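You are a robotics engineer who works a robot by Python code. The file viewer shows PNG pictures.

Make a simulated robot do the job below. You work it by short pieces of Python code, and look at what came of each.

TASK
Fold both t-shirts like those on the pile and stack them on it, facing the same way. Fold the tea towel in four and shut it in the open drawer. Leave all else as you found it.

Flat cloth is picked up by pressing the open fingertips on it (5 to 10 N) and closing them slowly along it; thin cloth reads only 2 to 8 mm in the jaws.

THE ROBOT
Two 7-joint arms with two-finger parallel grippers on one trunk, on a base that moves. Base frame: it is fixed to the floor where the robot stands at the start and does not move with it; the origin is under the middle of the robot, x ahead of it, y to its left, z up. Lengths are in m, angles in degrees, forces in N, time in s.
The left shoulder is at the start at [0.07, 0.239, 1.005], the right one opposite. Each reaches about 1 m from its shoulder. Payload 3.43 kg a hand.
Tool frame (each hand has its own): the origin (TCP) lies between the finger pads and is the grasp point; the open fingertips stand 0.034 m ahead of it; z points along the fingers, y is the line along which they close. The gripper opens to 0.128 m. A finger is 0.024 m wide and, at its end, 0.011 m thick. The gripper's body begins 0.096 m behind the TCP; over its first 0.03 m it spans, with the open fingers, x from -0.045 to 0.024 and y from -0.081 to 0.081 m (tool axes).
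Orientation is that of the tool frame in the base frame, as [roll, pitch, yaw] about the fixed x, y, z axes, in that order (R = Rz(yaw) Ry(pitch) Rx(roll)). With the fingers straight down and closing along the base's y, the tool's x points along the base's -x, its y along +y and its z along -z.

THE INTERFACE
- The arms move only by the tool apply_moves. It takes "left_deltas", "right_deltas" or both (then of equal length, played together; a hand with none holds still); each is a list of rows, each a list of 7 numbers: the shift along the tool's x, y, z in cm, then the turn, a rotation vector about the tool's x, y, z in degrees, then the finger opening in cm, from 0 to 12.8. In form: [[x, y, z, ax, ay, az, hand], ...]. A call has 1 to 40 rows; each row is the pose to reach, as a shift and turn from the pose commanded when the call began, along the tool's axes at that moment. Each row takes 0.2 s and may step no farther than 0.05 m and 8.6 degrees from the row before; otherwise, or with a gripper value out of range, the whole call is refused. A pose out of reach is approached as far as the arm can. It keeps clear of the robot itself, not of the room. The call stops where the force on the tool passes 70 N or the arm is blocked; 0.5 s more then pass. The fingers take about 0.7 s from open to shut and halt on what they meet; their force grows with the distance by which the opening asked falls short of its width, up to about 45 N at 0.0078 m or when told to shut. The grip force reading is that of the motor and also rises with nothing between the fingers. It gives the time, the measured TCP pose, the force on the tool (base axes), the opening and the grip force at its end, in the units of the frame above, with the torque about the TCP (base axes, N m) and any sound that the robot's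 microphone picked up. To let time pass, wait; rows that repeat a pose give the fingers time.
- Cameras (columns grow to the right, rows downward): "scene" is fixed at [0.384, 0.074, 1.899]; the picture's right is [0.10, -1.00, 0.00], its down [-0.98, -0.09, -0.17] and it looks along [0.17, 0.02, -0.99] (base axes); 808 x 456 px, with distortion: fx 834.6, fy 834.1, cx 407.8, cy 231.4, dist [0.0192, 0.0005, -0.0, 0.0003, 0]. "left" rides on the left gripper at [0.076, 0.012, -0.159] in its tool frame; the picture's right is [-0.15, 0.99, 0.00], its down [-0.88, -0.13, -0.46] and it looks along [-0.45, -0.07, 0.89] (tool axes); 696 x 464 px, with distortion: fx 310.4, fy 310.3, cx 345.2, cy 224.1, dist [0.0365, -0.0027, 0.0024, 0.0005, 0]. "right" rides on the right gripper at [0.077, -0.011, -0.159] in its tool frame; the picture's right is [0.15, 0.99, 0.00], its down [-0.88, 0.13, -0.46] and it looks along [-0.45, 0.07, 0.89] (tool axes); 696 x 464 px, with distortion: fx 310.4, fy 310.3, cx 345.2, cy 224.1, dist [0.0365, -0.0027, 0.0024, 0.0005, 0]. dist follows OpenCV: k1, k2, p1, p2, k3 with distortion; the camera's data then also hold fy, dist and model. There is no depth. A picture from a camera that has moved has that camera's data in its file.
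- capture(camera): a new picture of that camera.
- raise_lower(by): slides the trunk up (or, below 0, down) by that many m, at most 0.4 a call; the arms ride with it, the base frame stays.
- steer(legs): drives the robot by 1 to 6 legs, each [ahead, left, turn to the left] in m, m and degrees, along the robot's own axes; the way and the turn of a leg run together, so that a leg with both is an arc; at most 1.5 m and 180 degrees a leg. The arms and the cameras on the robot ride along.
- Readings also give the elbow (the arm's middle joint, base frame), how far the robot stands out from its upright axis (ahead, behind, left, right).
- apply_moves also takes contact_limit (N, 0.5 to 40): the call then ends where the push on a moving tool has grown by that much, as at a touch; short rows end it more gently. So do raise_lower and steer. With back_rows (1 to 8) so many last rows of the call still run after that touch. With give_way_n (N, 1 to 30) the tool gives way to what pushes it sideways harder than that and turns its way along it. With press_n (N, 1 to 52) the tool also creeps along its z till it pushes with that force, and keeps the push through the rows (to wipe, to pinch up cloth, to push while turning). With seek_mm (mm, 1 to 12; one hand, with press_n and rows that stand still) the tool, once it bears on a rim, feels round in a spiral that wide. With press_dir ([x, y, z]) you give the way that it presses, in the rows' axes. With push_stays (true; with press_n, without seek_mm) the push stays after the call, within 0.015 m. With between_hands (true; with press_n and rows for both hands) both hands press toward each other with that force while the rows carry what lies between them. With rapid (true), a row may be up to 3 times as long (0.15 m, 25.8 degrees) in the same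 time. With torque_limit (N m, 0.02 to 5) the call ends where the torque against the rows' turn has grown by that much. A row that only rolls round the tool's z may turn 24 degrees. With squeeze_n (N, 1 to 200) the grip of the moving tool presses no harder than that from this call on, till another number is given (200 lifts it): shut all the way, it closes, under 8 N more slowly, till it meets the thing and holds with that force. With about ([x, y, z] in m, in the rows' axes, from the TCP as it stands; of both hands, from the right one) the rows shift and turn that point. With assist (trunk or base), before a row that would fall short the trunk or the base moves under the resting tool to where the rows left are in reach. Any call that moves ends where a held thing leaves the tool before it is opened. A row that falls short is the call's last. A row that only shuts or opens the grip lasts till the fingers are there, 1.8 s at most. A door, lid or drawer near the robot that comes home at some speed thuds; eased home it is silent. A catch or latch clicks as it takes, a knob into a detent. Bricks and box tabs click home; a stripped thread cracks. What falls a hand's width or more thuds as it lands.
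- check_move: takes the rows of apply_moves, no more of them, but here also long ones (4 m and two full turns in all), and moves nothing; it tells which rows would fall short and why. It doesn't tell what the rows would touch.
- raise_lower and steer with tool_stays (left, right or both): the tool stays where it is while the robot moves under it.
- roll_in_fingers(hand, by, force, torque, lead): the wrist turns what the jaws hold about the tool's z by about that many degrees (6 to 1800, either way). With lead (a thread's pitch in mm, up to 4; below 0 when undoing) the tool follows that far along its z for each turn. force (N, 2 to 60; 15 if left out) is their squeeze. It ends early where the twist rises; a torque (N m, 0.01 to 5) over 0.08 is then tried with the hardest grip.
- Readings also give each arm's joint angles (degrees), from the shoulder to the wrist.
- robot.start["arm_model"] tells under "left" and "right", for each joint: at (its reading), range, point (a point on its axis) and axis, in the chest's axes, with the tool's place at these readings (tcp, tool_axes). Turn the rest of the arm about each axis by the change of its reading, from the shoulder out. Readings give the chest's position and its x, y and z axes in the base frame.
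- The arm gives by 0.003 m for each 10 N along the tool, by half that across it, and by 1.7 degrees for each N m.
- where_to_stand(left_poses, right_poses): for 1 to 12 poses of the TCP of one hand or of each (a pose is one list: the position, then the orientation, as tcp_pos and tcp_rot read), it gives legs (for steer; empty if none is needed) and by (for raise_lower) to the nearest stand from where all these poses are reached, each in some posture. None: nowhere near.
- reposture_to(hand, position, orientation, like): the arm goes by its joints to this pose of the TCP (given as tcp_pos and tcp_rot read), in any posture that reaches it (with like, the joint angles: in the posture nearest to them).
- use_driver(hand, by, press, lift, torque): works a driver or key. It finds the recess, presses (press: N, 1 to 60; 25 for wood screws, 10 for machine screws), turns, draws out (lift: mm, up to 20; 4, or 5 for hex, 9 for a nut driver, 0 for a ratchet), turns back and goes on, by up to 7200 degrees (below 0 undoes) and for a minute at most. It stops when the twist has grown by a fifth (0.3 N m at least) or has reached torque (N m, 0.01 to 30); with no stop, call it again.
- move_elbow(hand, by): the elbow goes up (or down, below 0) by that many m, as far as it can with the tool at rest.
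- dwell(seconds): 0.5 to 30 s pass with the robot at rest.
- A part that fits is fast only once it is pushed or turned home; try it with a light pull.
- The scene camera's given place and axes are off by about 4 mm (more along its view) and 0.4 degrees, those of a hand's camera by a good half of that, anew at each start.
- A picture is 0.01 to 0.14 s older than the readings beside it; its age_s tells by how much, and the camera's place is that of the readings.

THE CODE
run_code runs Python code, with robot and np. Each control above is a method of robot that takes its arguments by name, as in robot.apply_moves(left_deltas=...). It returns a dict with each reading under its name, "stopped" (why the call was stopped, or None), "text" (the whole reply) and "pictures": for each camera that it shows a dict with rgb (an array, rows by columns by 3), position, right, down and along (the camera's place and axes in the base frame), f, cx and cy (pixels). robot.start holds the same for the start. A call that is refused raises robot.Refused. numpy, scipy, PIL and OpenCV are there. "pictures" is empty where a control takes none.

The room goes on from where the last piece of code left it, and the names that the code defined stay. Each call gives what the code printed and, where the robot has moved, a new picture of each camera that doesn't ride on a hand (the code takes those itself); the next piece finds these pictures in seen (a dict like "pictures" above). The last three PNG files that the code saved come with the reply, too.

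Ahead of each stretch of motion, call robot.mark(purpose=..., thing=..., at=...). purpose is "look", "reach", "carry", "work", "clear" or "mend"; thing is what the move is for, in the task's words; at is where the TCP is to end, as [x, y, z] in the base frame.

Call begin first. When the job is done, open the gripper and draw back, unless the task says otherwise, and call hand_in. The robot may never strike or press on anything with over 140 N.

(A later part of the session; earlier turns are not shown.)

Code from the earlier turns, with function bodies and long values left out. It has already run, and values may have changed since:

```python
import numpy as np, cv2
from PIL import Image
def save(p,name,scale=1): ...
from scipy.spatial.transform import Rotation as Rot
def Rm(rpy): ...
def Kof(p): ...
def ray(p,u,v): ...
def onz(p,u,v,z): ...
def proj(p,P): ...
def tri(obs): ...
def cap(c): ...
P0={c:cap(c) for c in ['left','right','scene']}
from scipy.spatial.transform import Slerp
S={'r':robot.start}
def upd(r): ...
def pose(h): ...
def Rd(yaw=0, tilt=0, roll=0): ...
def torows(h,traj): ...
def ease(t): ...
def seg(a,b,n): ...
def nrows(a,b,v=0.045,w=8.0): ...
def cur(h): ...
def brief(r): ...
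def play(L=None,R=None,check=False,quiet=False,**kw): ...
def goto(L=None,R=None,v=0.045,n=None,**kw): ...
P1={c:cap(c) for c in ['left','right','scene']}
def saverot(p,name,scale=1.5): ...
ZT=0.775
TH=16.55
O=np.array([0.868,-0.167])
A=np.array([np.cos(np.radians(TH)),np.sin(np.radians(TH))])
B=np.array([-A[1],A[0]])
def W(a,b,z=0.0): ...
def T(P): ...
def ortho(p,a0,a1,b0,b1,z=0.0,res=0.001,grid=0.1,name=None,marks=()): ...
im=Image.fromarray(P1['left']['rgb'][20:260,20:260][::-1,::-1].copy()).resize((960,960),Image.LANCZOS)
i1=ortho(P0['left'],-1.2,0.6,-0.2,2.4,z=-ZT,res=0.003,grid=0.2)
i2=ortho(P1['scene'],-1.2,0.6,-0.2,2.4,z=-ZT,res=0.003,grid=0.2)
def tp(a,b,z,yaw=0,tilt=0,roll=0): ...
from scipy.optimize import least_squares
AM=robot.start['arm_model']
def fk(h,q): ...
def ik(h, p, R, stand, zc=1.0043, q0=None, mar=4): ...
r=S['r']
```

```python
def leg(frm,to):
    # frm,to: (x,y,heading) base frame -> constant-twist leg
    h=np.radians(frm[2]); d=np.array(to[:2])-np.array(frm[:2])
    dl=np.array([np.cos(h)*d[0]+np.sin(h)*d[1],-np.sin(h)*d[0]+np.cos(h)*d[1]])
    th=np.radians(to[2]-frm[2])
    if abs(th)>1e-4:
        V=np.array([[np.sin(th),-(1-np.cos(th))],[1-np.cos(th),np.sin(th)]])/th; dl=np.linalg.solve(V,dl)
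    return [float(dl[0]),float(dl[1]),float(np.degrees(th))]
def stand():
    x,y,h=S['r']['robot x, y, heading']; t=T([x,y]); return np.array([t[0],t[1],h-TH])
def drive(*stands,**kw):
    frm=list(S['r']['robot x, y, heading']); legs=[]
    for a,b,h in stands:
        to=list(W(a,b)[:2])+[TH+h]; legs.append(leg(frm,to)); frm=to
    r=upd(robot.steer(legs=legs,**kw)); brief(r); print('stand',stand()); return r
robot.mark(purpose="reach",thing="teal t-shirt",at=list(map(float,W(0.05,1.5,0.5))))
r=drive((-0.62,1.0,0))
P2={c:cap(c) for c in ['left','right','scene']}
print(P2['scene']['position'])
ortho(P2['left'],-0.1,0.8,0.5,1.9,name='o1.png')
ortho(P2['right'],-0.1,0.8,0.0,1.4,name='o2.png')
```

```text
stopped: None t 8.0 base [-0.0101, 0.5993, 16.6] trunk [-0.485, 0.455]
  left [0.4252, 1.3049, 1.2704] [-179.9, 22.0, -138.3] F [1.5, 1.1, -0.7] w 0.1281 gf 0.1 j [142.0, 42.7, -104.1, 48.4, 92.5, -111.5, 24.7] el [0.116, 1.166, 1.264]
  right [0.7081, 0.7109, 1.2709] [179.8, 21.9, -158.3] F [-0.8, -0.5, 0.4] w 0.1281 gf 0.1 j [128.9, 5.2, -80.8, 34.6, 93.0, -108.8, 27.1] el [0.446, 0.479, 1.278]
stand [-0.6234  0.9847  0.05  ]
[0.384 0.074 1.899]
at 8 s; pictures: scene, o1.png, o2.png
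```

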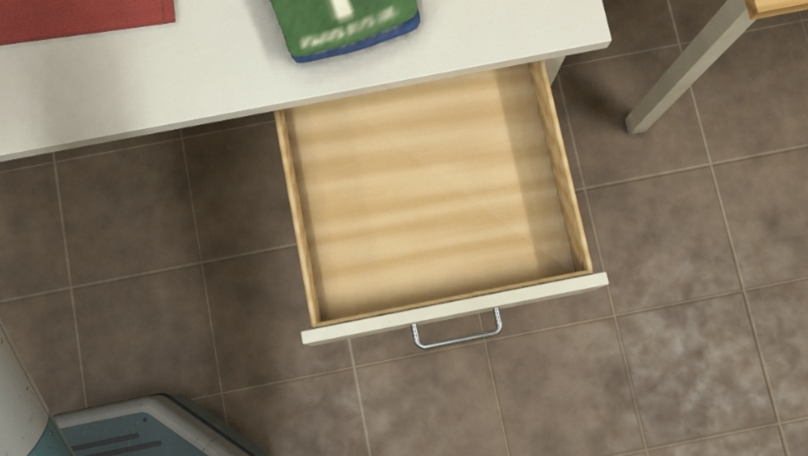

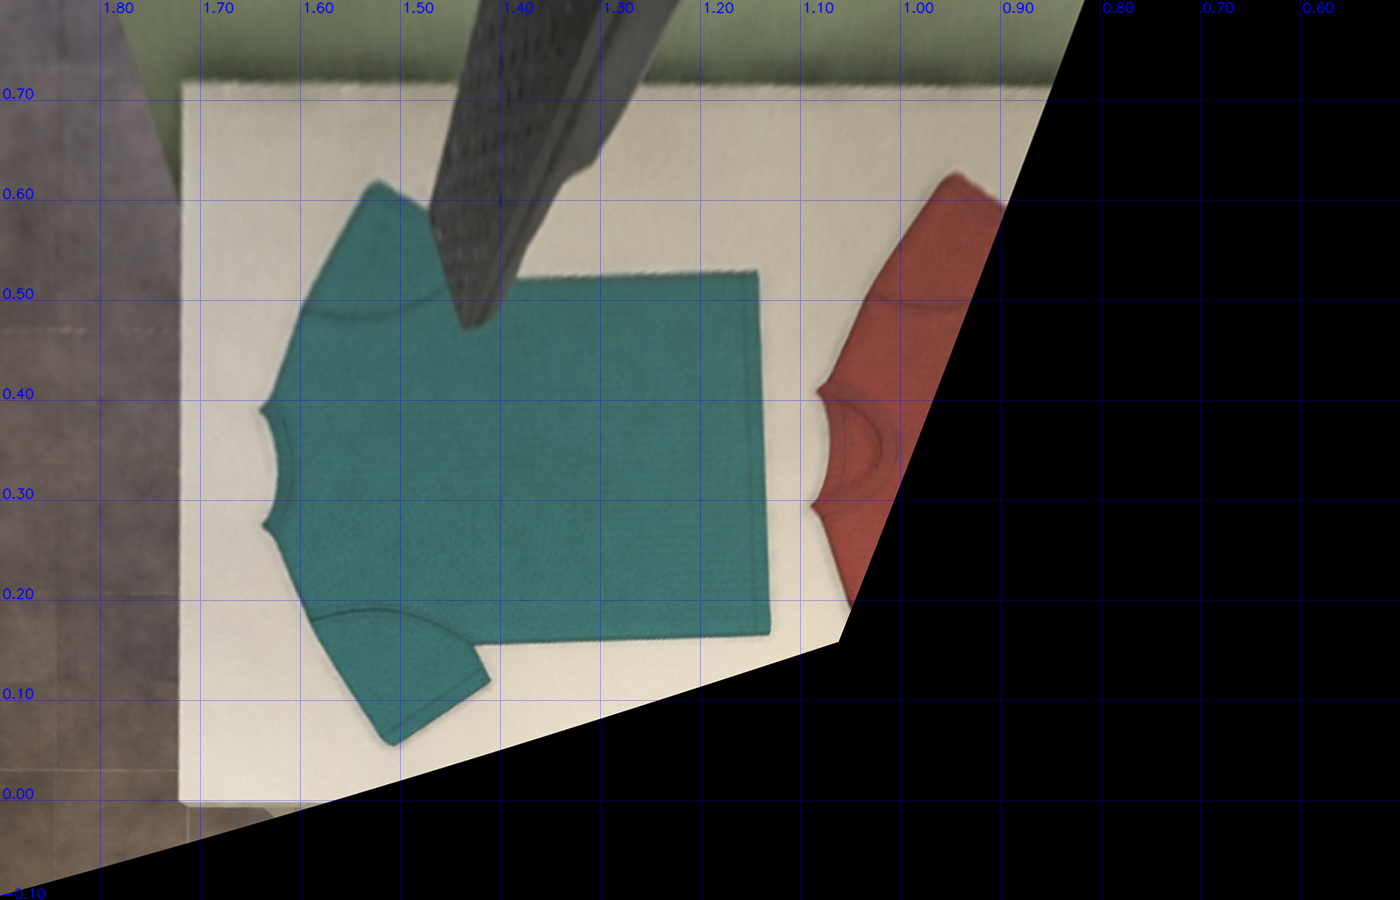

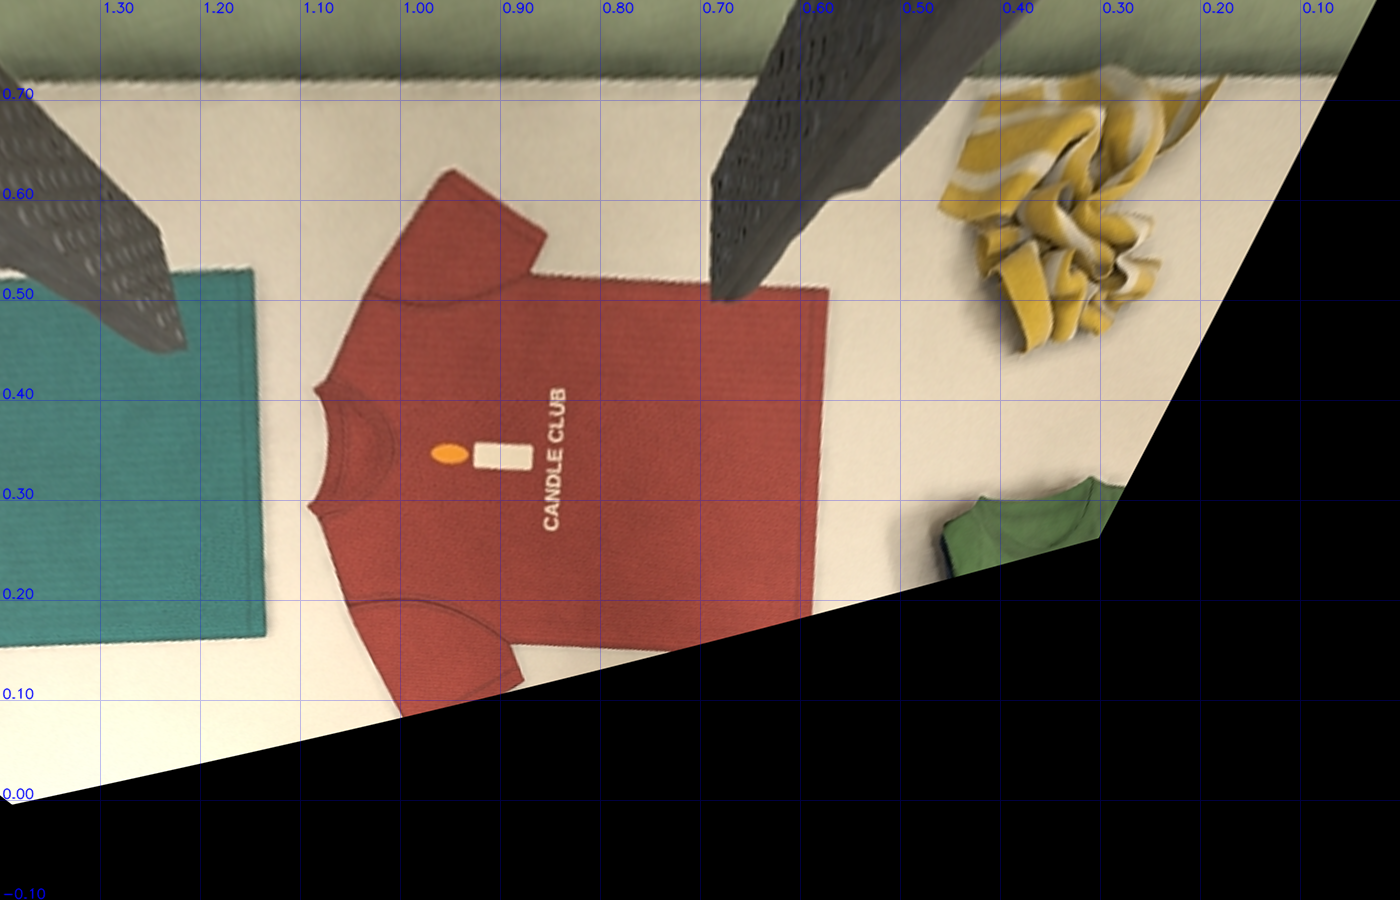

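```python
def Rl(yaw=0,la=0,lb=0):
    # fingers down, yaw in table frame; the hand (wrist) leans toward +a by la and toward +b by lb (deg)
    v=np.r_[B,0]*la-np.r_[A,0]*lb
    return Rot.from_rotvec(v,degrees=True).as_matrix()@Rd(TH+yaw)
def tip(a,b,z,R,g): return (W(a,b,z)-0.034*R[:,2],R,g)
def tipof(h):
    p,R=pose(h); return T(p+0.034*R[:,2])
print(Rl(0,30,0)[:,2]@np.r_[A,0],Rl(0,0,30)[:,2]@np.r_[B,0])
def test(st,zc,lst):
    print(st,zc)
    for h,t in lst: print('   ',h,np.round(T(t[0]),2),*ik(h,t[0],t[1],st,zc))
lst=[('left',tip(0.088,1.505,0,Rl(-90),3)),('left',tip(0.37,1.51,0.02,Rl(-90,30),3)),('right',tip(0.195,1.15,0,Rl(90),3)),('right',tip(0.30,1.15,0.02,Rl(90,35),3))]
for st,zc in [((-0.31,1.33,0),1.0),((-0.31,1.33,0),1.15),((-0.29,1.42,0),1.1),((-0.29,1.42,0),1.15)]: test(st,zc,lst)
lst=[('left',tip(0.585,1.52,0,Rl(-90),3)),('left',tip(0.30,1.51,0.02,Rl(-90,-35),3)),('right',tip(0.50,1.16,0,Rl(90),3)),('right',tip(0.39,1.16,0.02,Rl(90,-35),3))]
for st,zc in [((-0.22,1.33,0),1.1),((-0.27,1.36,-15),1.1)]: test(st,zc,lst)
```

```text
-0.5000000000000001 -0.5000000000000001
(-0.31, 1.33, 0) 1.0
    left [0.09 1.5  0.03] [101.  44. -95. 139.  98. -86.   4.] 0.0 [0.08 1.84 0.29]
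    left [0.39 1.51 0.05] [  99.    8. -120.   33.  130. -111.  -68.] 0.01 [0.18 1.6  0.28]
    right [0.2  1.15 0.03] [ 90.  42. -84. 120.  94. -96. -12.] 0.0 [0.1  0.83 0.23]
    right [0.32 1.15 0.05] [  98.   20. -106.   58.  125. -111.  -51.] 0.0 [0.17 0.98 0.27]
(-0.31, 1.33, 0) 1.15
    left [0.09 1.5  0.03] [  88.   42. -110.  136.   74.  -77.    7.] 0.0 [0.09 1.83 0.36]
    left [0.39 1.51 0.05] [  82.    6.  -98.   24.  104. -108.  -71.] 0.01 [0.18 1.58 0.31]
    right [0.2  1.15 0.03] [ 82.  41. -98. 118.  79. -82. -12.] 0.0 [0.09 0.83 0.33]
    right [0.32 1.15 0.05] [  78.   18.  -87.   53.  102. -111.  -53.] 0.0 [0.16 0.99 0.29]
(-0.29, 1.42, 0) 1.1
    left [0.09 1.5  0.03] [  91.   27. -103.  137.   82.  -81.   20.] 0.0 [0.17 1.83 0.33]
    left [0.39 1.51 0.05] [  85.    4.  -94.   36.  107. -109.  -56.] 0.0 [0.2  1.66 0.29]
    right [0.2  1.15 0.03] [ 85.  55. -94. 124.  84. -85. -21.] 0.0 [0.05 0.85 0.3 ]
    right [0.32 1.15 0.05] [  85.   30.  -94.   64.  109. -111.  -54.] 0.0 [0.16 0.99 0.29]
(-0.29, 1.42, 0) 1.15
    left [0.09 1.5  0.03] [  86.   27. -107.  135.   74.  -79.   20.] 0.0 [0.17 1.82 0.34]
    left [0.39 1.51 0.05] [  82.    2.  -96.   31.  106. -106.  -60.] 0.01 [0.2  1.64 0.31]
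    right [0.2  1.15 0.03] [ 82.  54. -98. 122.  78. -80. -21.] 0.0 [0.05 0.85 0.33]
    right [0.32 1.15 0.05] [  78.   29.  -88.   61.  102. -111.  -55.] 0.0 [0.16 1.   0.3 ]
(-0.22, 1.33, 0) 1.1
    left [0.58 1.52 0.03] [  88.   13. -100.   39.   97.  -83.  -64.] 0.0 [0.27 1.63 0.31]
    left [0.28 1.51 0.05] [  88.   43. -107.  140.   43.  -87.   13.] 1.52 [0.18 1.84 0.31]
    right [0.5  1.16 0.03] [ 85.  25. -91.  72.  87. -86. -43.] 0.0 [0.25 0.94 0.29]
    right [0.37 1.16 0.05] [  92.   40. -108.  128.   45.  -77.    7.] 0.0 [0.19 0.84 0.33]
(-0.27, 1.36, -15) 1.1
    left [0.58 1.52 0.03] [  89.   30. -100.   44.   97.  -82.  -61.] 0.0 [0.28 1.65 0.31]
    left [0.28 1.51 0.05] [  83.   57. -100.  140.   43.  -90.   12.] 2.23 [0.19 1.84 0.29]
    right [0.5  1.16 0.03] [ 85. -13. -90.  12.  88. -86. -80.] 0.4 [0.16 1.13 0.29]
    right [0.37 1.16 0.05] [  93.   23. -108.  107.   52.  -64.   -8.] 0.0 [0.09 0.87 0.34]
at 8 s; pictures: none, as the robot has not moved
```

```python
robot.mark(purpose="reach",thing="teal t-shirt",at=list(map(float,W(0.09,1.505,0.05))))
r=drive((-0.295,1.39,0))
r=upd(robot.raise_lower(by=0.12)); brief(r)
Lt=tip(0.10,1.505,0.16,Rl(-90),3.2); Rt=tip(0.195,1.15,0.16,Rl(90),3.2)
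goto(Lt,Rt,check=True)
```

```text
stopped: None t 11.7 base [0.1844, 1.0853, 17.3] trunk [-0.485, 0.455]
  left [0.6154, 1.7912, 1.2709] [-179.9, 22.0, -138.1] F [1.2, 1.5, -0.7] w 0.1281 gf 0.1 j [142.0, 42.7, -104.1, 48.4, 92.5, -111.5, 24.7] el [0.307, 1.652, 1.265]
  right [0.9006, 1.1985, 1.271] [179.8, 21.9, -158.1] F [0.2, 0.1, 0.7] w 0.1281 gf 0.1 j [128.9, 5.2, -80.8, 34.7, 93.0, -108.8, 27.2] el [0.64, 0.966, 1.278]
stand [-0.2986  1.3951  0.75  ]
stopped: None t 13.9 base [0.1844, 1.0853, 17.3] trunk [-0.605, 0.335]
  left [0.616, 1.7921, 1.3895] [-179.9, 22.0, -138.1] F [1.3, 1.4, -0.5] w 0.1281 gf 0.1 j [142.0, 42.8, -104.2, 48.6, 92.6, -111.5, 24.8] el [0.307, 1.652, 1.384]
  right [0.9013, 1.1993, 1.3902] [179.8, 21.8, -158.1] F [-0.2, -0.8, 0.5] w 0.1281 gf 0.0 j [128.9, 5.3, -80.9, 34.9, 93.1, -108.7, 27.3] el [0.64, 0.966, 1.398]
every row is in reach
at 14 s; pictures: scene
```

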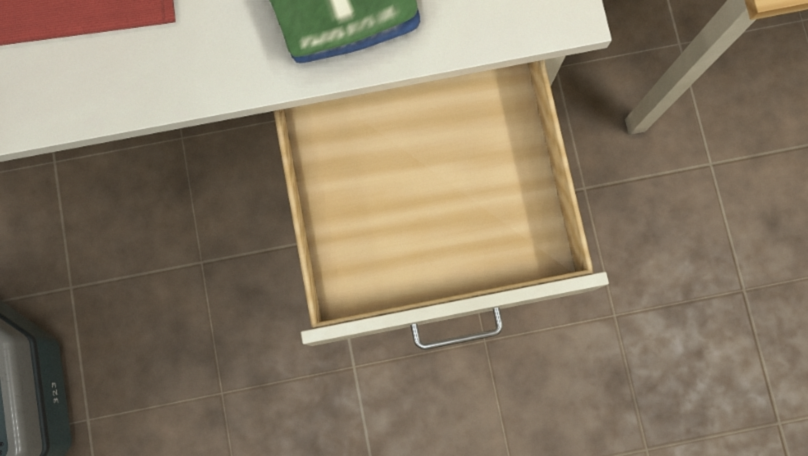

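```python
Lt=tip(0.10,1.505,0.10,Rl(-90),3.2); Rt=tip(0.195,1.15,0.10,Rl(90),3.2)
r=goto(Lt,Rt)
def look(a0=0,a1=0.72,b0=1.0,b1=1.75,z=0.002,res=0.001,raw=False,marks=(),grid=0.05):
    global PL,PR
    PL=cap('left');PR=cap('right')
    i1=ortho(PL,a0,a1,b0,b1,z=z,res=res,marks=marks,grid=grid); i2=ortho(PR,a0,a1,b0,b1,z=z,res=res,marks=marks,grid=grid)
    Image.fromarray(np.hstack([i1,i2])).save('o.png')
    if raw: Image.fromarray(np.hstack([PL['rgb'][::-1,::-1],PR['rgb'][::-1,::-1]])).save('raw.png')
look(raw=True)
```

```text
stopped: None t 19.2 base [0.1844, 1.0853, 17.3] trunk [-0.605, 0.335]
  left [0.535, 1.3043, 0.91] [180.0, 0.1, 106.6] F [0.0, 0.0, -0.1] w 0.0319 gf 0.1 j [109.6, 30.5, -107.7, 137.1, 96.1, -72.7, 12.6] el [0.475, 1.6229, 1.244]
  right [0.7277, 0.9914, 0.9087] [-179.9, 0.2, -73.5] F [-0.2, -0.5, 0.2] w 0.0319 gf 0.0 j [91.0, 52.5, -87.3, 125.2, 92.3, -92.2, -16.8] el [0.689, 0.654, 1.131]
at 19 s; pictures: scene, o.png, raw.png
```

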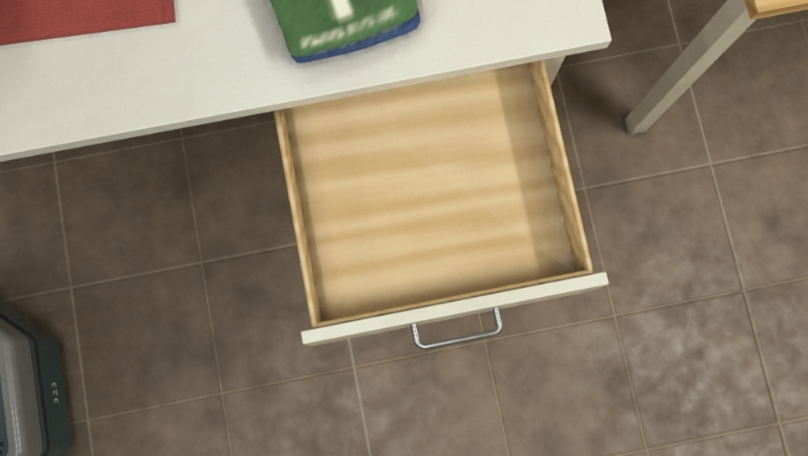

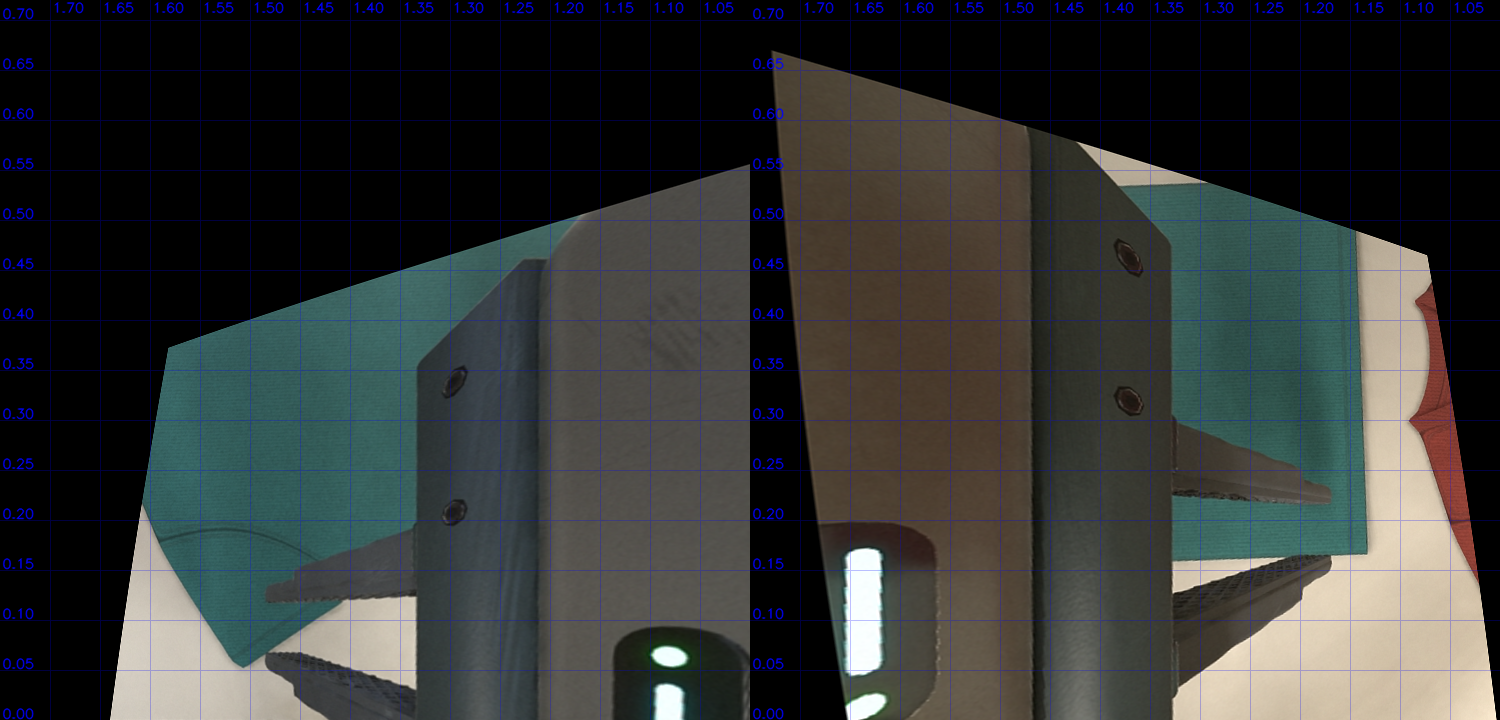

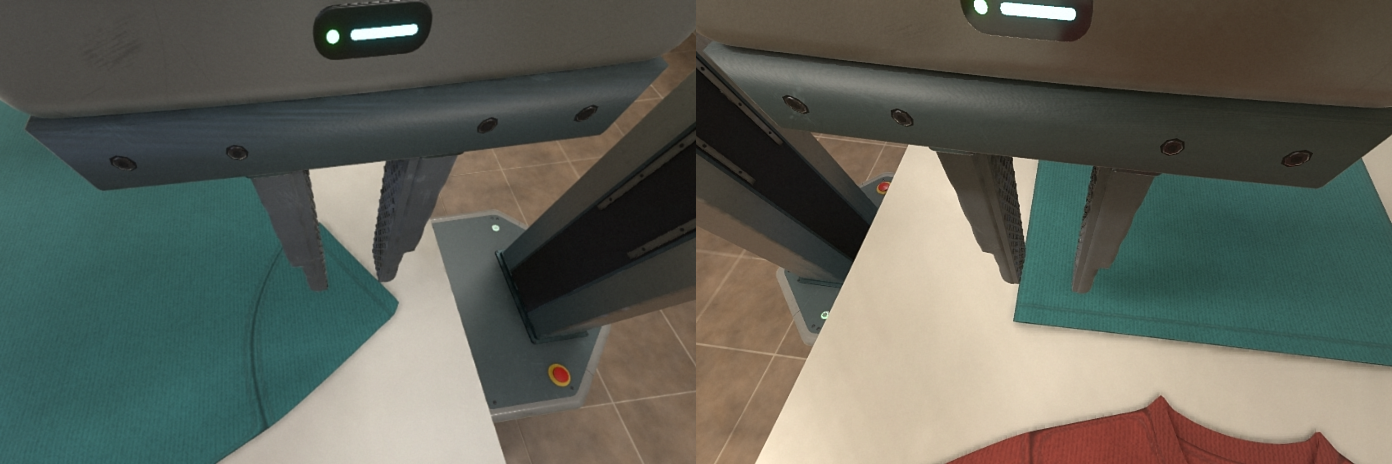

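```python
robot.mark(purpose="reach",thing="teal t-shirt, near sleeve and hem corner",at=list(map(float,W(0.09,1.503,0.034))))
r=goto(tip(0.089,1.503,0.010,Rl(-90),3.2),tip(0.191,1.152,0.010,Rl(90),3.2),n=4)
def pinch(hands,shift={},wait=5,n=8,force=7,**kw):
    tr={}
    for h in hands:
        p,R,g=cur(h); s=shift.get(h,(0,0)); d=np.r_[s[0]*A+s[1]*B,0]
        tr[h]=[(p,R,g)]*wait+[(p+d*i/n,R,g*(1-i/n)) for i in range(1,n+1)]+[(p+d,R,0)]*2
    r=play(tr.get('left'),tr.get('right'),press_n=force,**kw)
    for h in hands: print(h,'tip',tipof(h))
    return r
r=pinch(['left','right'],{'left':(0.014,0),'right':(0.014,0)})
print(r['text'])
def zoom(name='z.png',s=3):
    global PL,PR
    PL=cap('left');PR=cap('right')
    im=np.hstack([p['rgb'][::-1,::-1][150:400,200:490] for p in (PL,PR)])
    Image.fromarray(im).resize((int(im.shape[1]*2.6),int(im.shape[0]*2.6)),Image.LANCZOS).save(name)
zoom()
```

```text
stopped: None t 20.8 base [0.1844, 1.0853, 17.3] trunk [-0.605, 0.335]
  left [0.5248, 1.2991, 0.8191] [180.0, 0.1, 106.6] F [-0.3, 0.2, 0.2] w 0.0319 gf 0.0 j [99.7, 27.9, -115.0, 137.7, 80.3, -69.9, 19.1] el [0.502, 1.614, 1.177]
  right [0.7233, 0.9914, 0.8192] [180.0, -0.1, -73.5] F [0.0, -0.4, 0.9] w 0.0319 gf 0.0 j [83.0, 52.1, -92.8, 124.9, 81.5, -85.8, -16.1] el [0.689, 0.656, 1.088]
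stopped: None t 24.0 base [0.1844, 1.0853, 17.3] trunk [-0.605, 0.335]
  left [0.5374, 1.3025, 0.8165] [-179.7, 0.0, 106.4] F [-2.3, -0.9, 6.9] w 0.0038 gf 19.0 j [99.5, 28.2, -115.0, 135.1, 81.4, -69.6, 15.8] el [0.501, 1.616, 1.175]
  right [0.7356, 0.9954, 0.8164] [-179.9, -0.2, -73.4] F [-2.1, -1.2, 6.8] w 0.004 gf 29.5 j [82.7, 51.2, -92.6, 122.3, 81.4, -85.6, -18.0] el [0.692, 0.661, 1.086]
left tip [0.1015 1.5028 0.0075]
right tip [0.2043 1.1518 0.0074]
time: 24.0
left_tcp_pos: [0.5374, 1.3025, 0.8165]
left_tcp_rot: [-179.7, 0.0, 106.4]
left_force: [-2.3, -0.9, 6.9]
left_mean force: [-2.17, -0.92, 7.03]
left_ft_torque: [0.06, -0.03, -0.02]
left_gripper_width: 0.0038
left_grip_force: 19.0
left_joint angles: [99.5, 28.2, -115.0, 135.1, 81.4, -69.6, 15.8]
left_elbow: [0.501, 1.616, 1.175]
right_tcp_pos: [0.7356, 0.9954, 0.8164]
right_tcp_rot: [-179.9, -0.2, -73.4]
right_force: [-2.1, -1.2, 6.8]
right_mean force: [-2.35, -1.07, 7.52]
right_ft_torque: [0.14, -0.14, -0.02]
right_gripper_width: 0.004
right_grip_force: 29.5
right_joint angles: [82.7, 51.2, -92.6, 122.3, 81.4, -85.6, -18.0]
right_elbow: [0.692, 0.661, 1.086]
left joints allow a turn about the tool's z of: [190.0, -160.0]
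right joints allow a turn about the tool's z of: [190.0, -150.0]
trunk travel left (down, up): [-0.605, 0.335]
robot x, y, heading: [0.1844, 1.0853, 17.3]
stands out: [0.57, 0.3, 0.49, 0.62]
chest position: [0.1875, 1.0846, 1.1242]
chest axes: [[0.9561, 0.2931, -0.0026], [-0.2931, 0.9561, 0.0005], [0.0026, 0.0003, 1.0]]
at 24 s; pictures: scene, z.png
```

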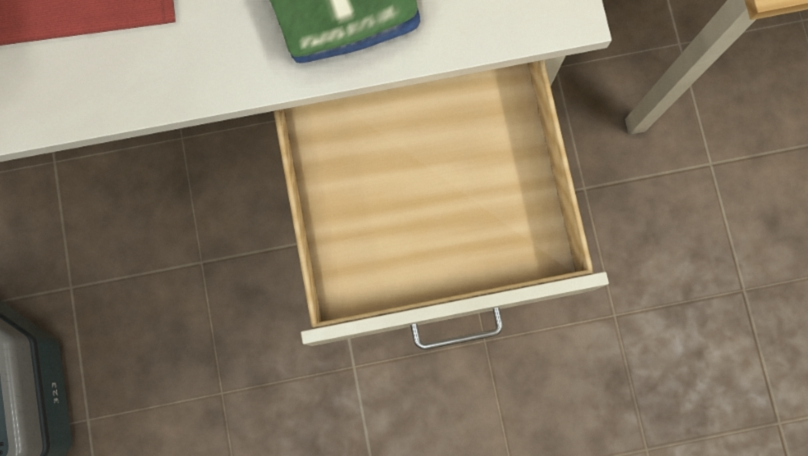

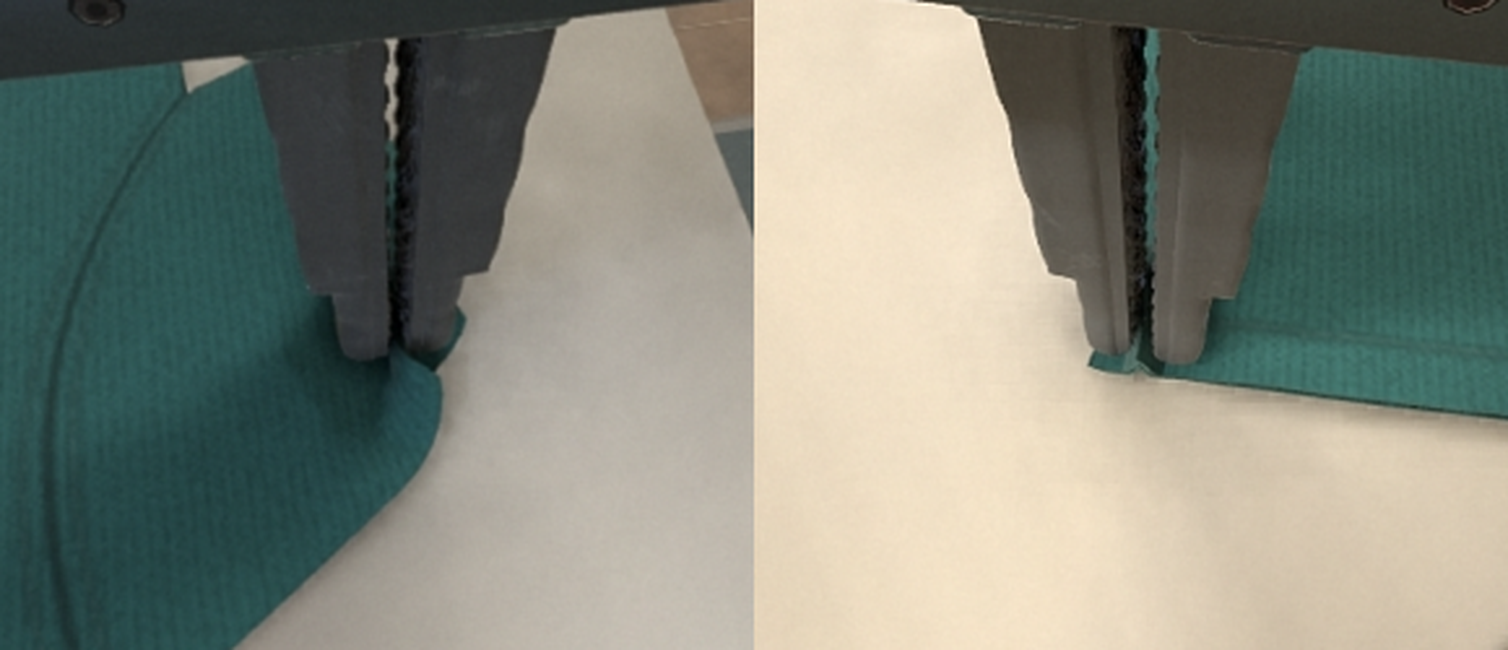

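```python
Z0=0.0075
def arc(h,end,hgt,yaw,la=(0,0),lb=(0,0),n=14,g=0):
    s=tipof(h); e=np.array(end,float); out=[]
    y=yaw if isinstance(yaw,tuple) else (yaw,yaw)
    for i in range(1,n+1):
        u=ease(i/n); ph=np.pi*u; k=(1-np.cos(ph))/2
        p=s+(e-s)*k; p[2]+=hgt*np.sin(ph)
        out.append(tip(p[0],p[1],p[2],Rl(y[0]+(y[1]-y[0])*u,la[0]+(la[1]-la[0])*u,lb[0]+(lb[1]-lb[0])*u),g))
    return out
L=arc('left',(0.372,1.511,Z0+0.016),0.105,-90,(0,28)); Rr=arc('right',(0.292,1.154,Z0+0.014),0.032,90,(0,33))
play(L,Rr,check=True)
robot.mark(purpose="work",thing="teal t-shirt, near side",at=list(map(float,L[-1][0])))
r=play(L,Rr)
look(raw=True,z=0.008)
```

```text
every row is in reach
stopped: None t 27.7 base [0.1844, 1.0853, 17.3] trunk [-0.605, 0.335]
  left [0.8109, 1.3925, 0.8275] [-152.6, -0.3, 106.7] F [-1.7, -1.1, 1.1] w 0.0036 gf 18.1 j [89.2, 7.4, -108.1, 41.8, 117.5, -100.4, -57.5] el [0.584, 1.483, 1.108]
  right [0.8378, 1.0272, 0.8229] [147.1, 0.1, -73.6] F [0.3, -0.2, 0.8] w 0.0038 gf 28.8 j [85.3, 30.6, -97.5, 69.4, 110.5, -104.5, -49.6] el [0.744, 0.806, 1.088]
at 28 s; pictures: scene, o.png, raw.png
```

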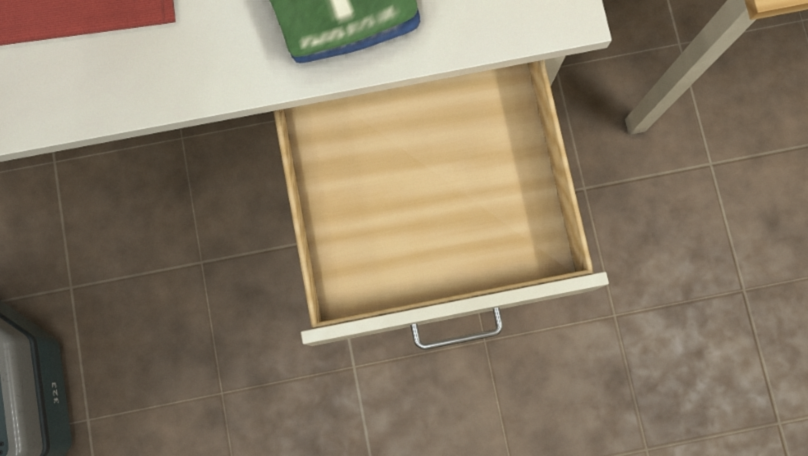

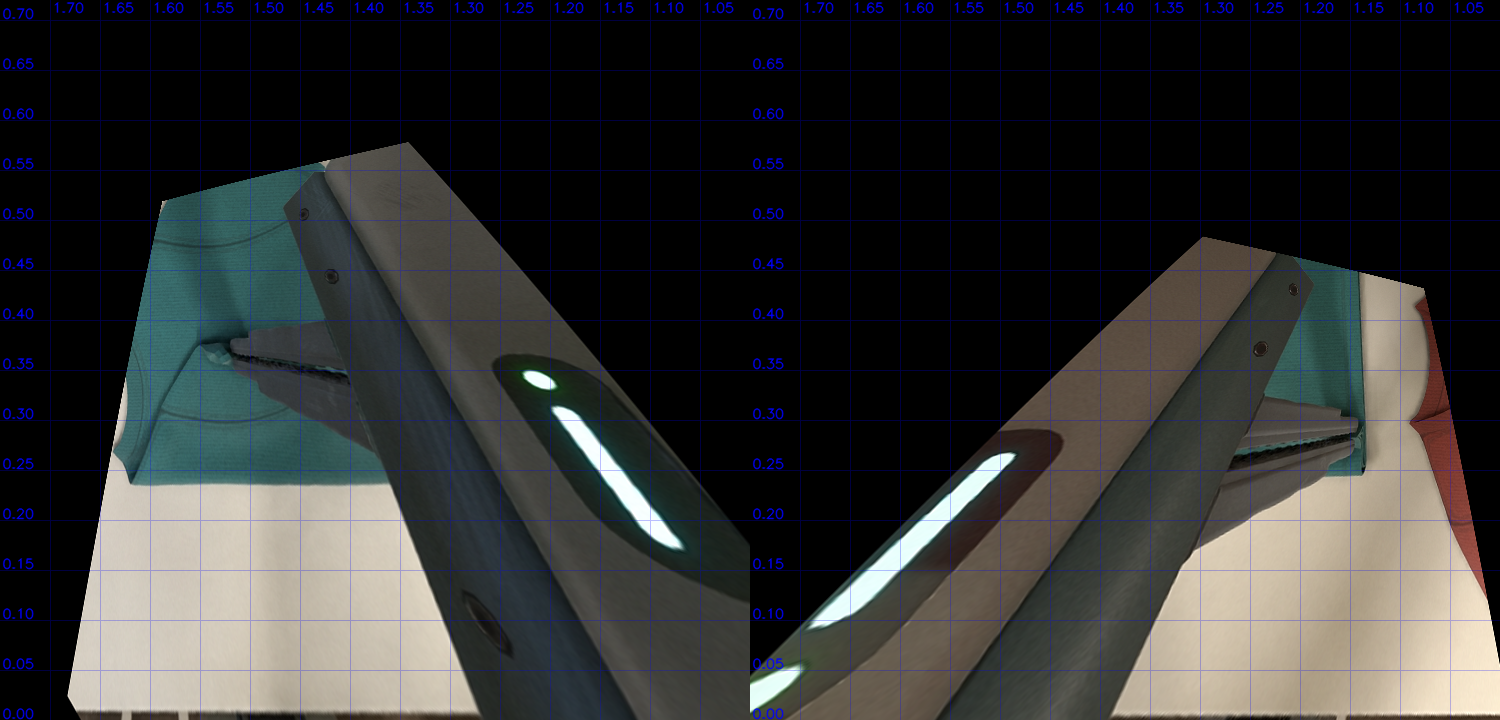

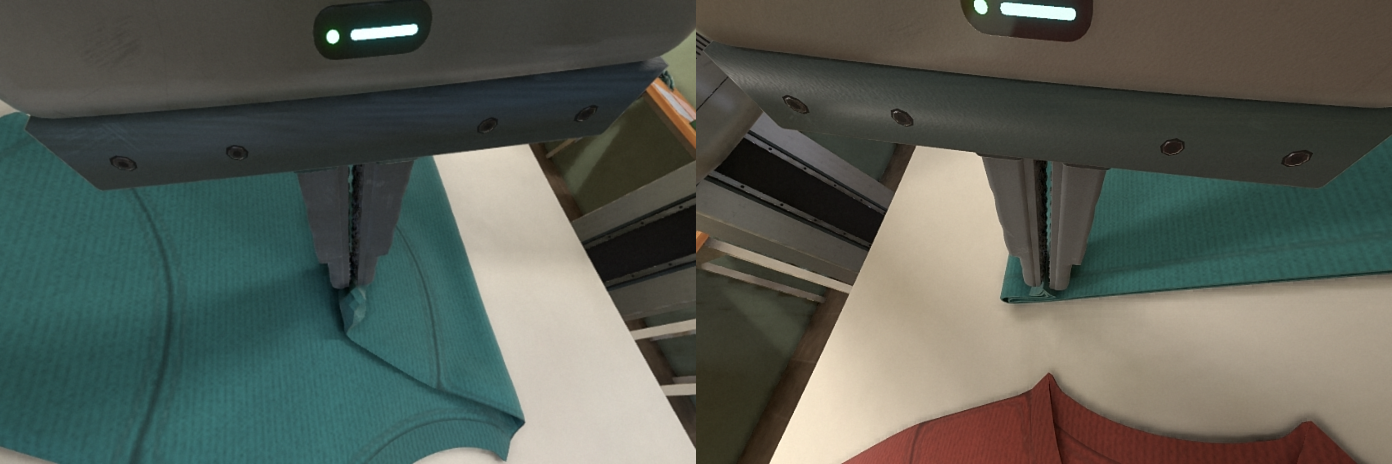

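```python
def path(h,wps,v=0.045,ns=None):
    # piecewise path through waypoints (p,R,g); ns = rows per piece
    out=[]; a=cur(h)
    for i,b in enumerate(wps):
        n=ns[i]
        sl=Slerp([0,1],Rot.from_matrix([a[1],b[1]]))
        for k in range(1,n+1):
            t=k/n
            out.append((np.array(a[0])*(1-t)+np.array(b[0])*t,sl(t).as_matrix(),a[2]*(1-t)+b[2]*t))
        a=b
    return out
robot.mark(purpose="clear",thing="teal t-shirt",at=list(map(float,W(0.42,1.50,0.24))))
L=path('left',[tip(0.376,1.511,Z0+0.018,Rl(-90,28),2.2),tip(0.41,1.511,Z0+0.035,Rl(-90,22),2.6),tip(0.42,1.50,0.20,Rl(-90,0),3.2)],ns=[3,3,5])
Rr=path('right',[tip(0.296,1.154,Z0+0.016,Rl(90,33),2.2),tip(0.33,1.154,Z0+0.033,Rl(90,26),2.6),tip(0.40,1.17,0.20,Rl(90,0),3.2)],ns=[3,3,5])
r=play(L,Rr)
look(raw=True,z=0.008)
```

```text
stopped: None t 31.3 base [0.1844, 1.0853, 17.3] trunk [-0.605, 0.335]
  left [0.8426, 1.3919, 1.0098] [-179.6, 0.0, 106.5] F [-0.3, 0.1, -0.3] w 0.0311 gf 0.0 j [109.0, 16.9, -106.0, 68.6, 110.7, -87.5, -41.9] el [0.535, 1.541, 1.253]
  right [0.9175, 1.0688, 1.0084] [179.8, -0.2, -73.1] F [0.0, -0.7, 0.5] w 0.0317 gf 0.1 j [102.2, 33.4, -91.7, 79.4, 98.9, -96.9, -43.4] el [0.734, 0.784, 1.204]
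at 31 s; pictures: scene, o.png, raw.png
```

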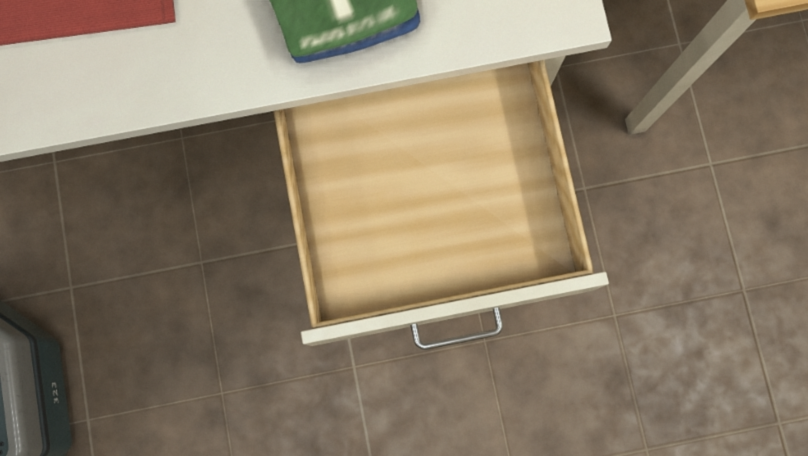

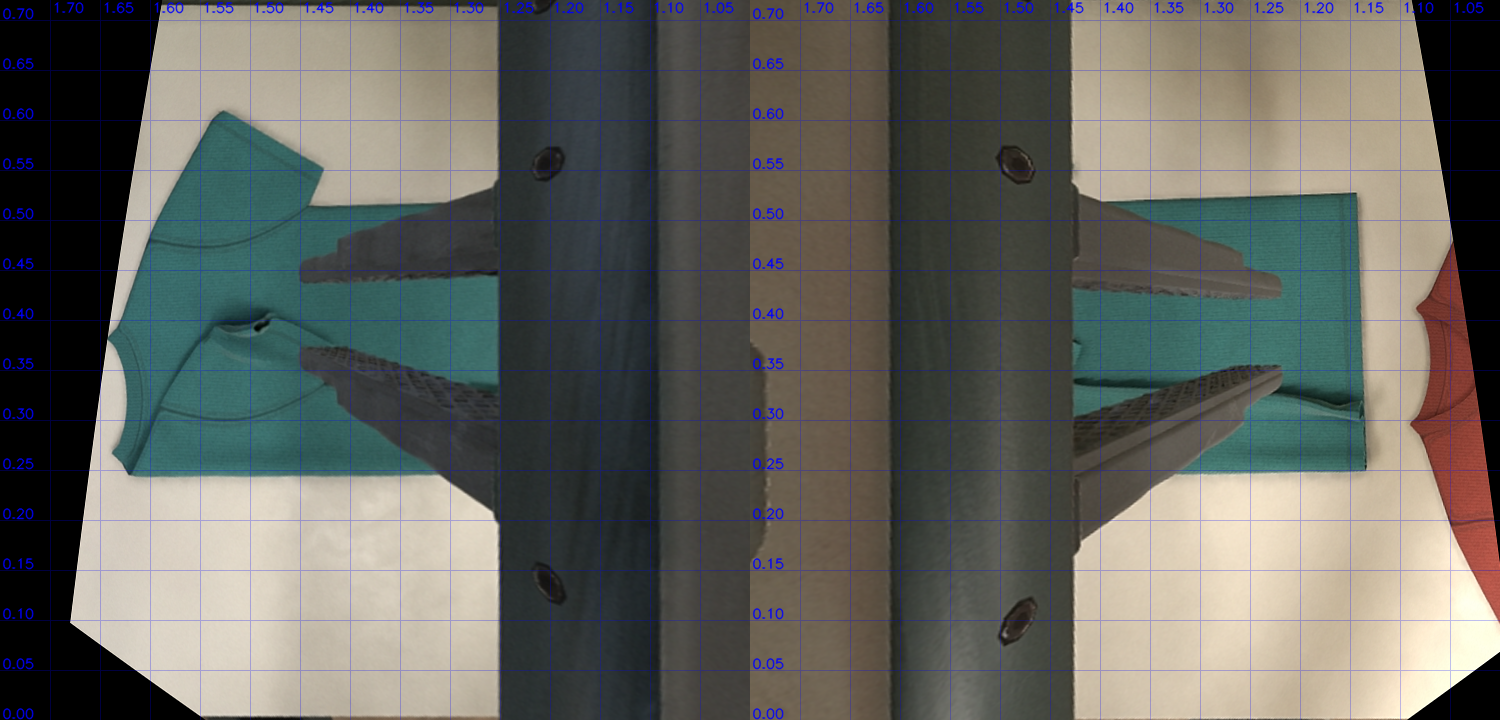

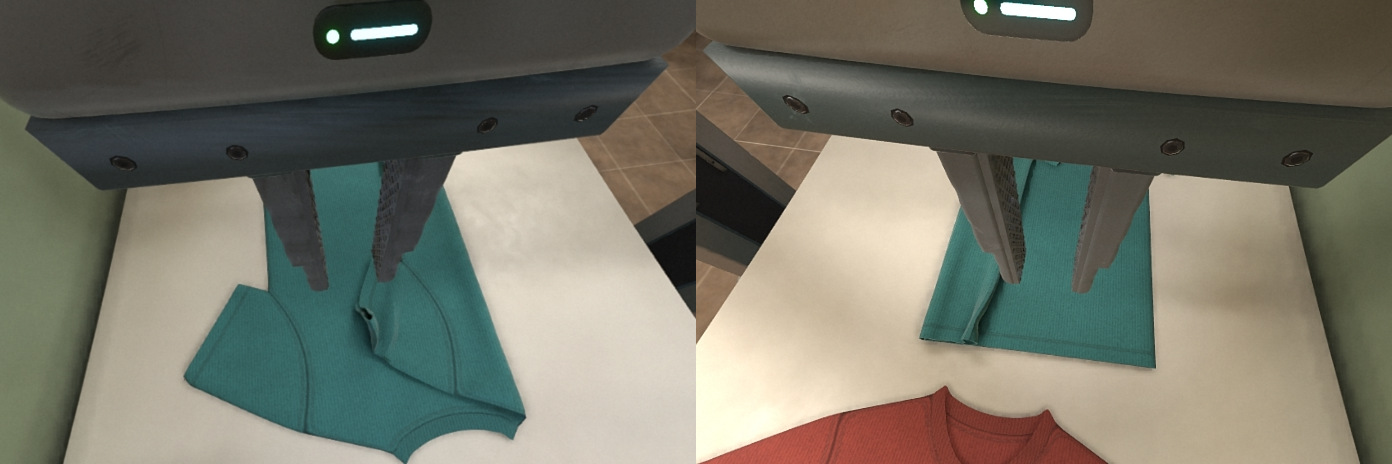

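```python
def crop(p,box,name,s=4):
    im=Image.fromarray(p['rgb'][::-1,::-1].copy()).crop(box); im.resize((im.width*s,im.height*s),Image.LANCZOS).save(name)
crop(PL,(300,240,540,440),'c1.png'); crop(PR,(200,150,440,370),'c2.png')
lst=[('left',tip(0.575,1.525,Z0,Rl(-90),3)),('left',tip(0.30,1.51,0.025,Rl(-90,-25),3)),('right',tip(0.50,1.16,Z0,Rl(90),3)),('right',tip(0.39,1.16,0.02,Rl(90,-35),3))]
for st,zc in [((-0.22,1.36,0),1.124),((-0.23,1.36,0),1.124)]: test(st,zc,lst)
print(T(onz(PL,695-655,463-212,0.5)))
```

```text
(-0.22, 1.36, 0) 1.124
    left [0.57 1.52 0.04] [  87.   13. -100.   43.   96.  -81.  -60.] 0.0 [0.27 1.66 0.33]
    left [0.29 1.51 0.06] [  95.   37. -112.  135.   54.  -79.   15.] 0.0 [0.21 1.83 0.37]
    right [0.5  1.16 0.04] [ 84.  28. -91.  72.  87. -85. -46.] 0.0 [0.24 0.95 0.31]
    right [0.37 1.16 0.05] [  90.   44. -110.  127.   41.  -74.    5.] 0.0 [0.17 0.84 0.34]
(-0.23, 1.36, 0) 1.124
    left [0.57 1.52 0.04] [  87.   10. -100.   37.   97.  -82.  -64.] 0.0 [0.26 1.64 0.32]
    left [0.29 1.51 0.06] [  95.   37. -112.  134.   54.  -78.   14.] 0.0 [0.2  1.83 0.37]
    right [0.5  1.16 0.04] [ 84.  27. -91.  69.  87. -85. -47.] 0.0 [0.23 0.96 0.31]
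    right [0.37 1.16 0.05] [  90.   44. -110.  126.   42.  -73.    4.] 0.0 [0.16 0.84 0.34]
[-0.3819  1.2759 -0.275 ]
at 31 s; pictures: c1.png, c2.png
```

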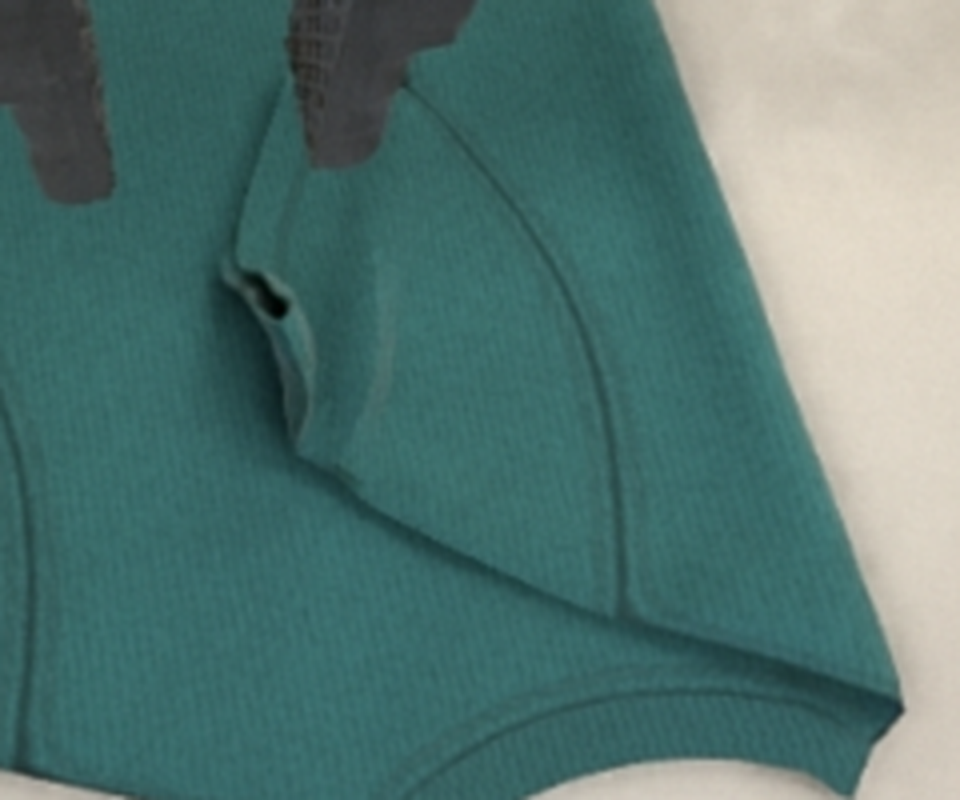

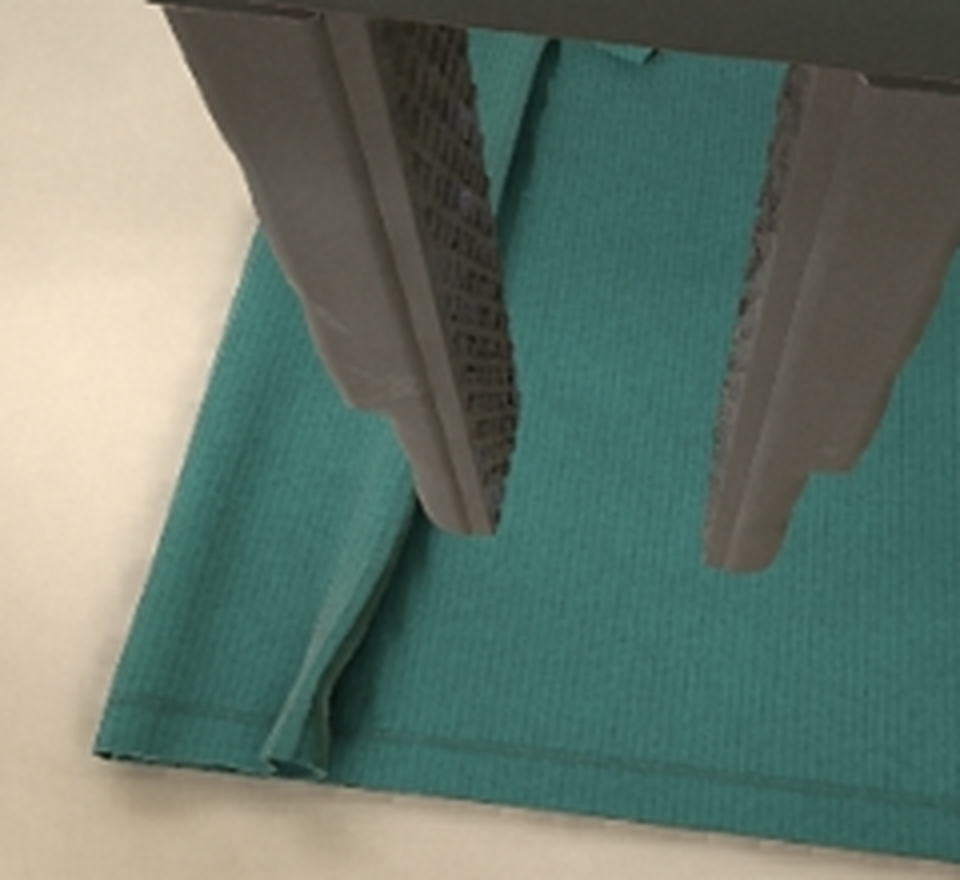

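```python
robot.mark(purpose="reach",thing="teal t-shirt, far sleeve and hem corner",at=list(map(float,W(0.578,1.522,0.05))))
r=drive((-0.225,1.375,0))
print(tipof('left'),tipof('right'))
L=path('left',[tip(0.36,1.515,0.06,Rl(-90),2.6),tip(0.35,1.515,Z0+0.008,Rl(-90),2.6),tip(0.45,1.515,Z0+0.007,Rl(-90),2.6),tip(0.51,1.52,0.045,Rl(-90),2.6),tip(0.578,1.522,0.04,Rl(-90),2.6)],ns=[5,3,6,2,3])
Rr=path('right',[tip(0.29,1.155,0.06,Rl(90),2.6),tip(0.275,1.155,Z0+0.008,Rl(90),2.6),tip(0.37,1.155,Z0+0.007,Rl(90),2.6),tip(0.44,1.16,0.045,Rl(90),2.6),tip(0.506,1.163,0.04,Rl(90),2.6)],ns=[5,3,6,2,3])
play(L,Rr,check=True)
```

```text
stopped: None t 33.2 base [0.2644, 1.085, 16.2] trunk [-0.606, 0.334]
  left [0.9235, 1.383, 1.0101] [-179.7, 0.0, 105.6] F [0.1, -0.1, -0.2] w 0.0311 gf 0.0 j [109.0, 17.0, -106.0, 68.8, 110.7, -87.5, -41.8] el [0.619, 1.538, 1.253]
  right [0.9941, 1.0591, 1.0091] [179.8, -0.2, -74.0] F [-0.4, -1.0, 0.0] w 0.0317 gf 0.2 j [102.2, 33.4, -91.7, 79.4, 98.9, -96.9, -43.4] el [0.807, 0.777, 1.204]
stand [-0.222   1.3721 -0.35  ]
[0.4945 1.47   0.2011] [0.47   1.1393 0.2001]
every row is in reach
at 33 s; pictures: scene
```

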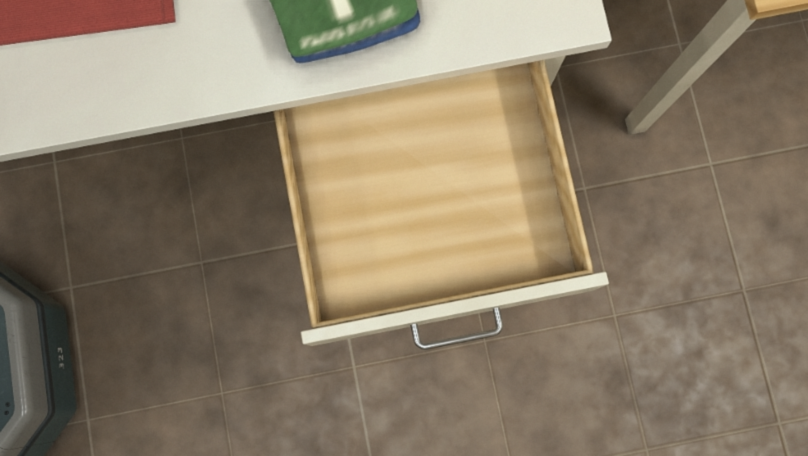

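```python
Rr=path('right',[tip(0.29,1.155,0.06,Rl(90),2.6),tip(0.27,1.155,Z0+0.008,Rl(90),2.6),tip(0.37,1.155,Z0+0.007,Rl(90),2.6),tip(0.44,1.16,0.045,Rl(90),2.6),tip(0.506,1.163,0.04,Rl(90),2.6)],ns=[5,3,6,2,3])
r=play(L,Rr)
look(raw=True,z=0.008)
```

```text
stopped: None t 38.2 base [0.2644, 1.0849, 16.2] trunk [-0.606, 0.334]
  left [0.989, 1.457, 0.8482] [180.0, -0.1, 106.6] F [-0.5, -0.5, -0.6] w 0.0252 gf 0.1 j [93.4, 12.3, -108.3, 45.4, 104.7, -79.7, -58.2] el [0.654, 1.512, 1.139]
  right [1.0232, 1.0921, 0.8487] [180.0, 0.2, -73.4] F [-1.0, -0.4, 0.5] w 0.0256 gf 0.1 j [89.9, 28.3, -95.8, 72.1, 91.7, -84.1, -46.7] el [0.822, 0.817, 1.121]
at 38 s; pictures: scene, o.png, raw.png
```

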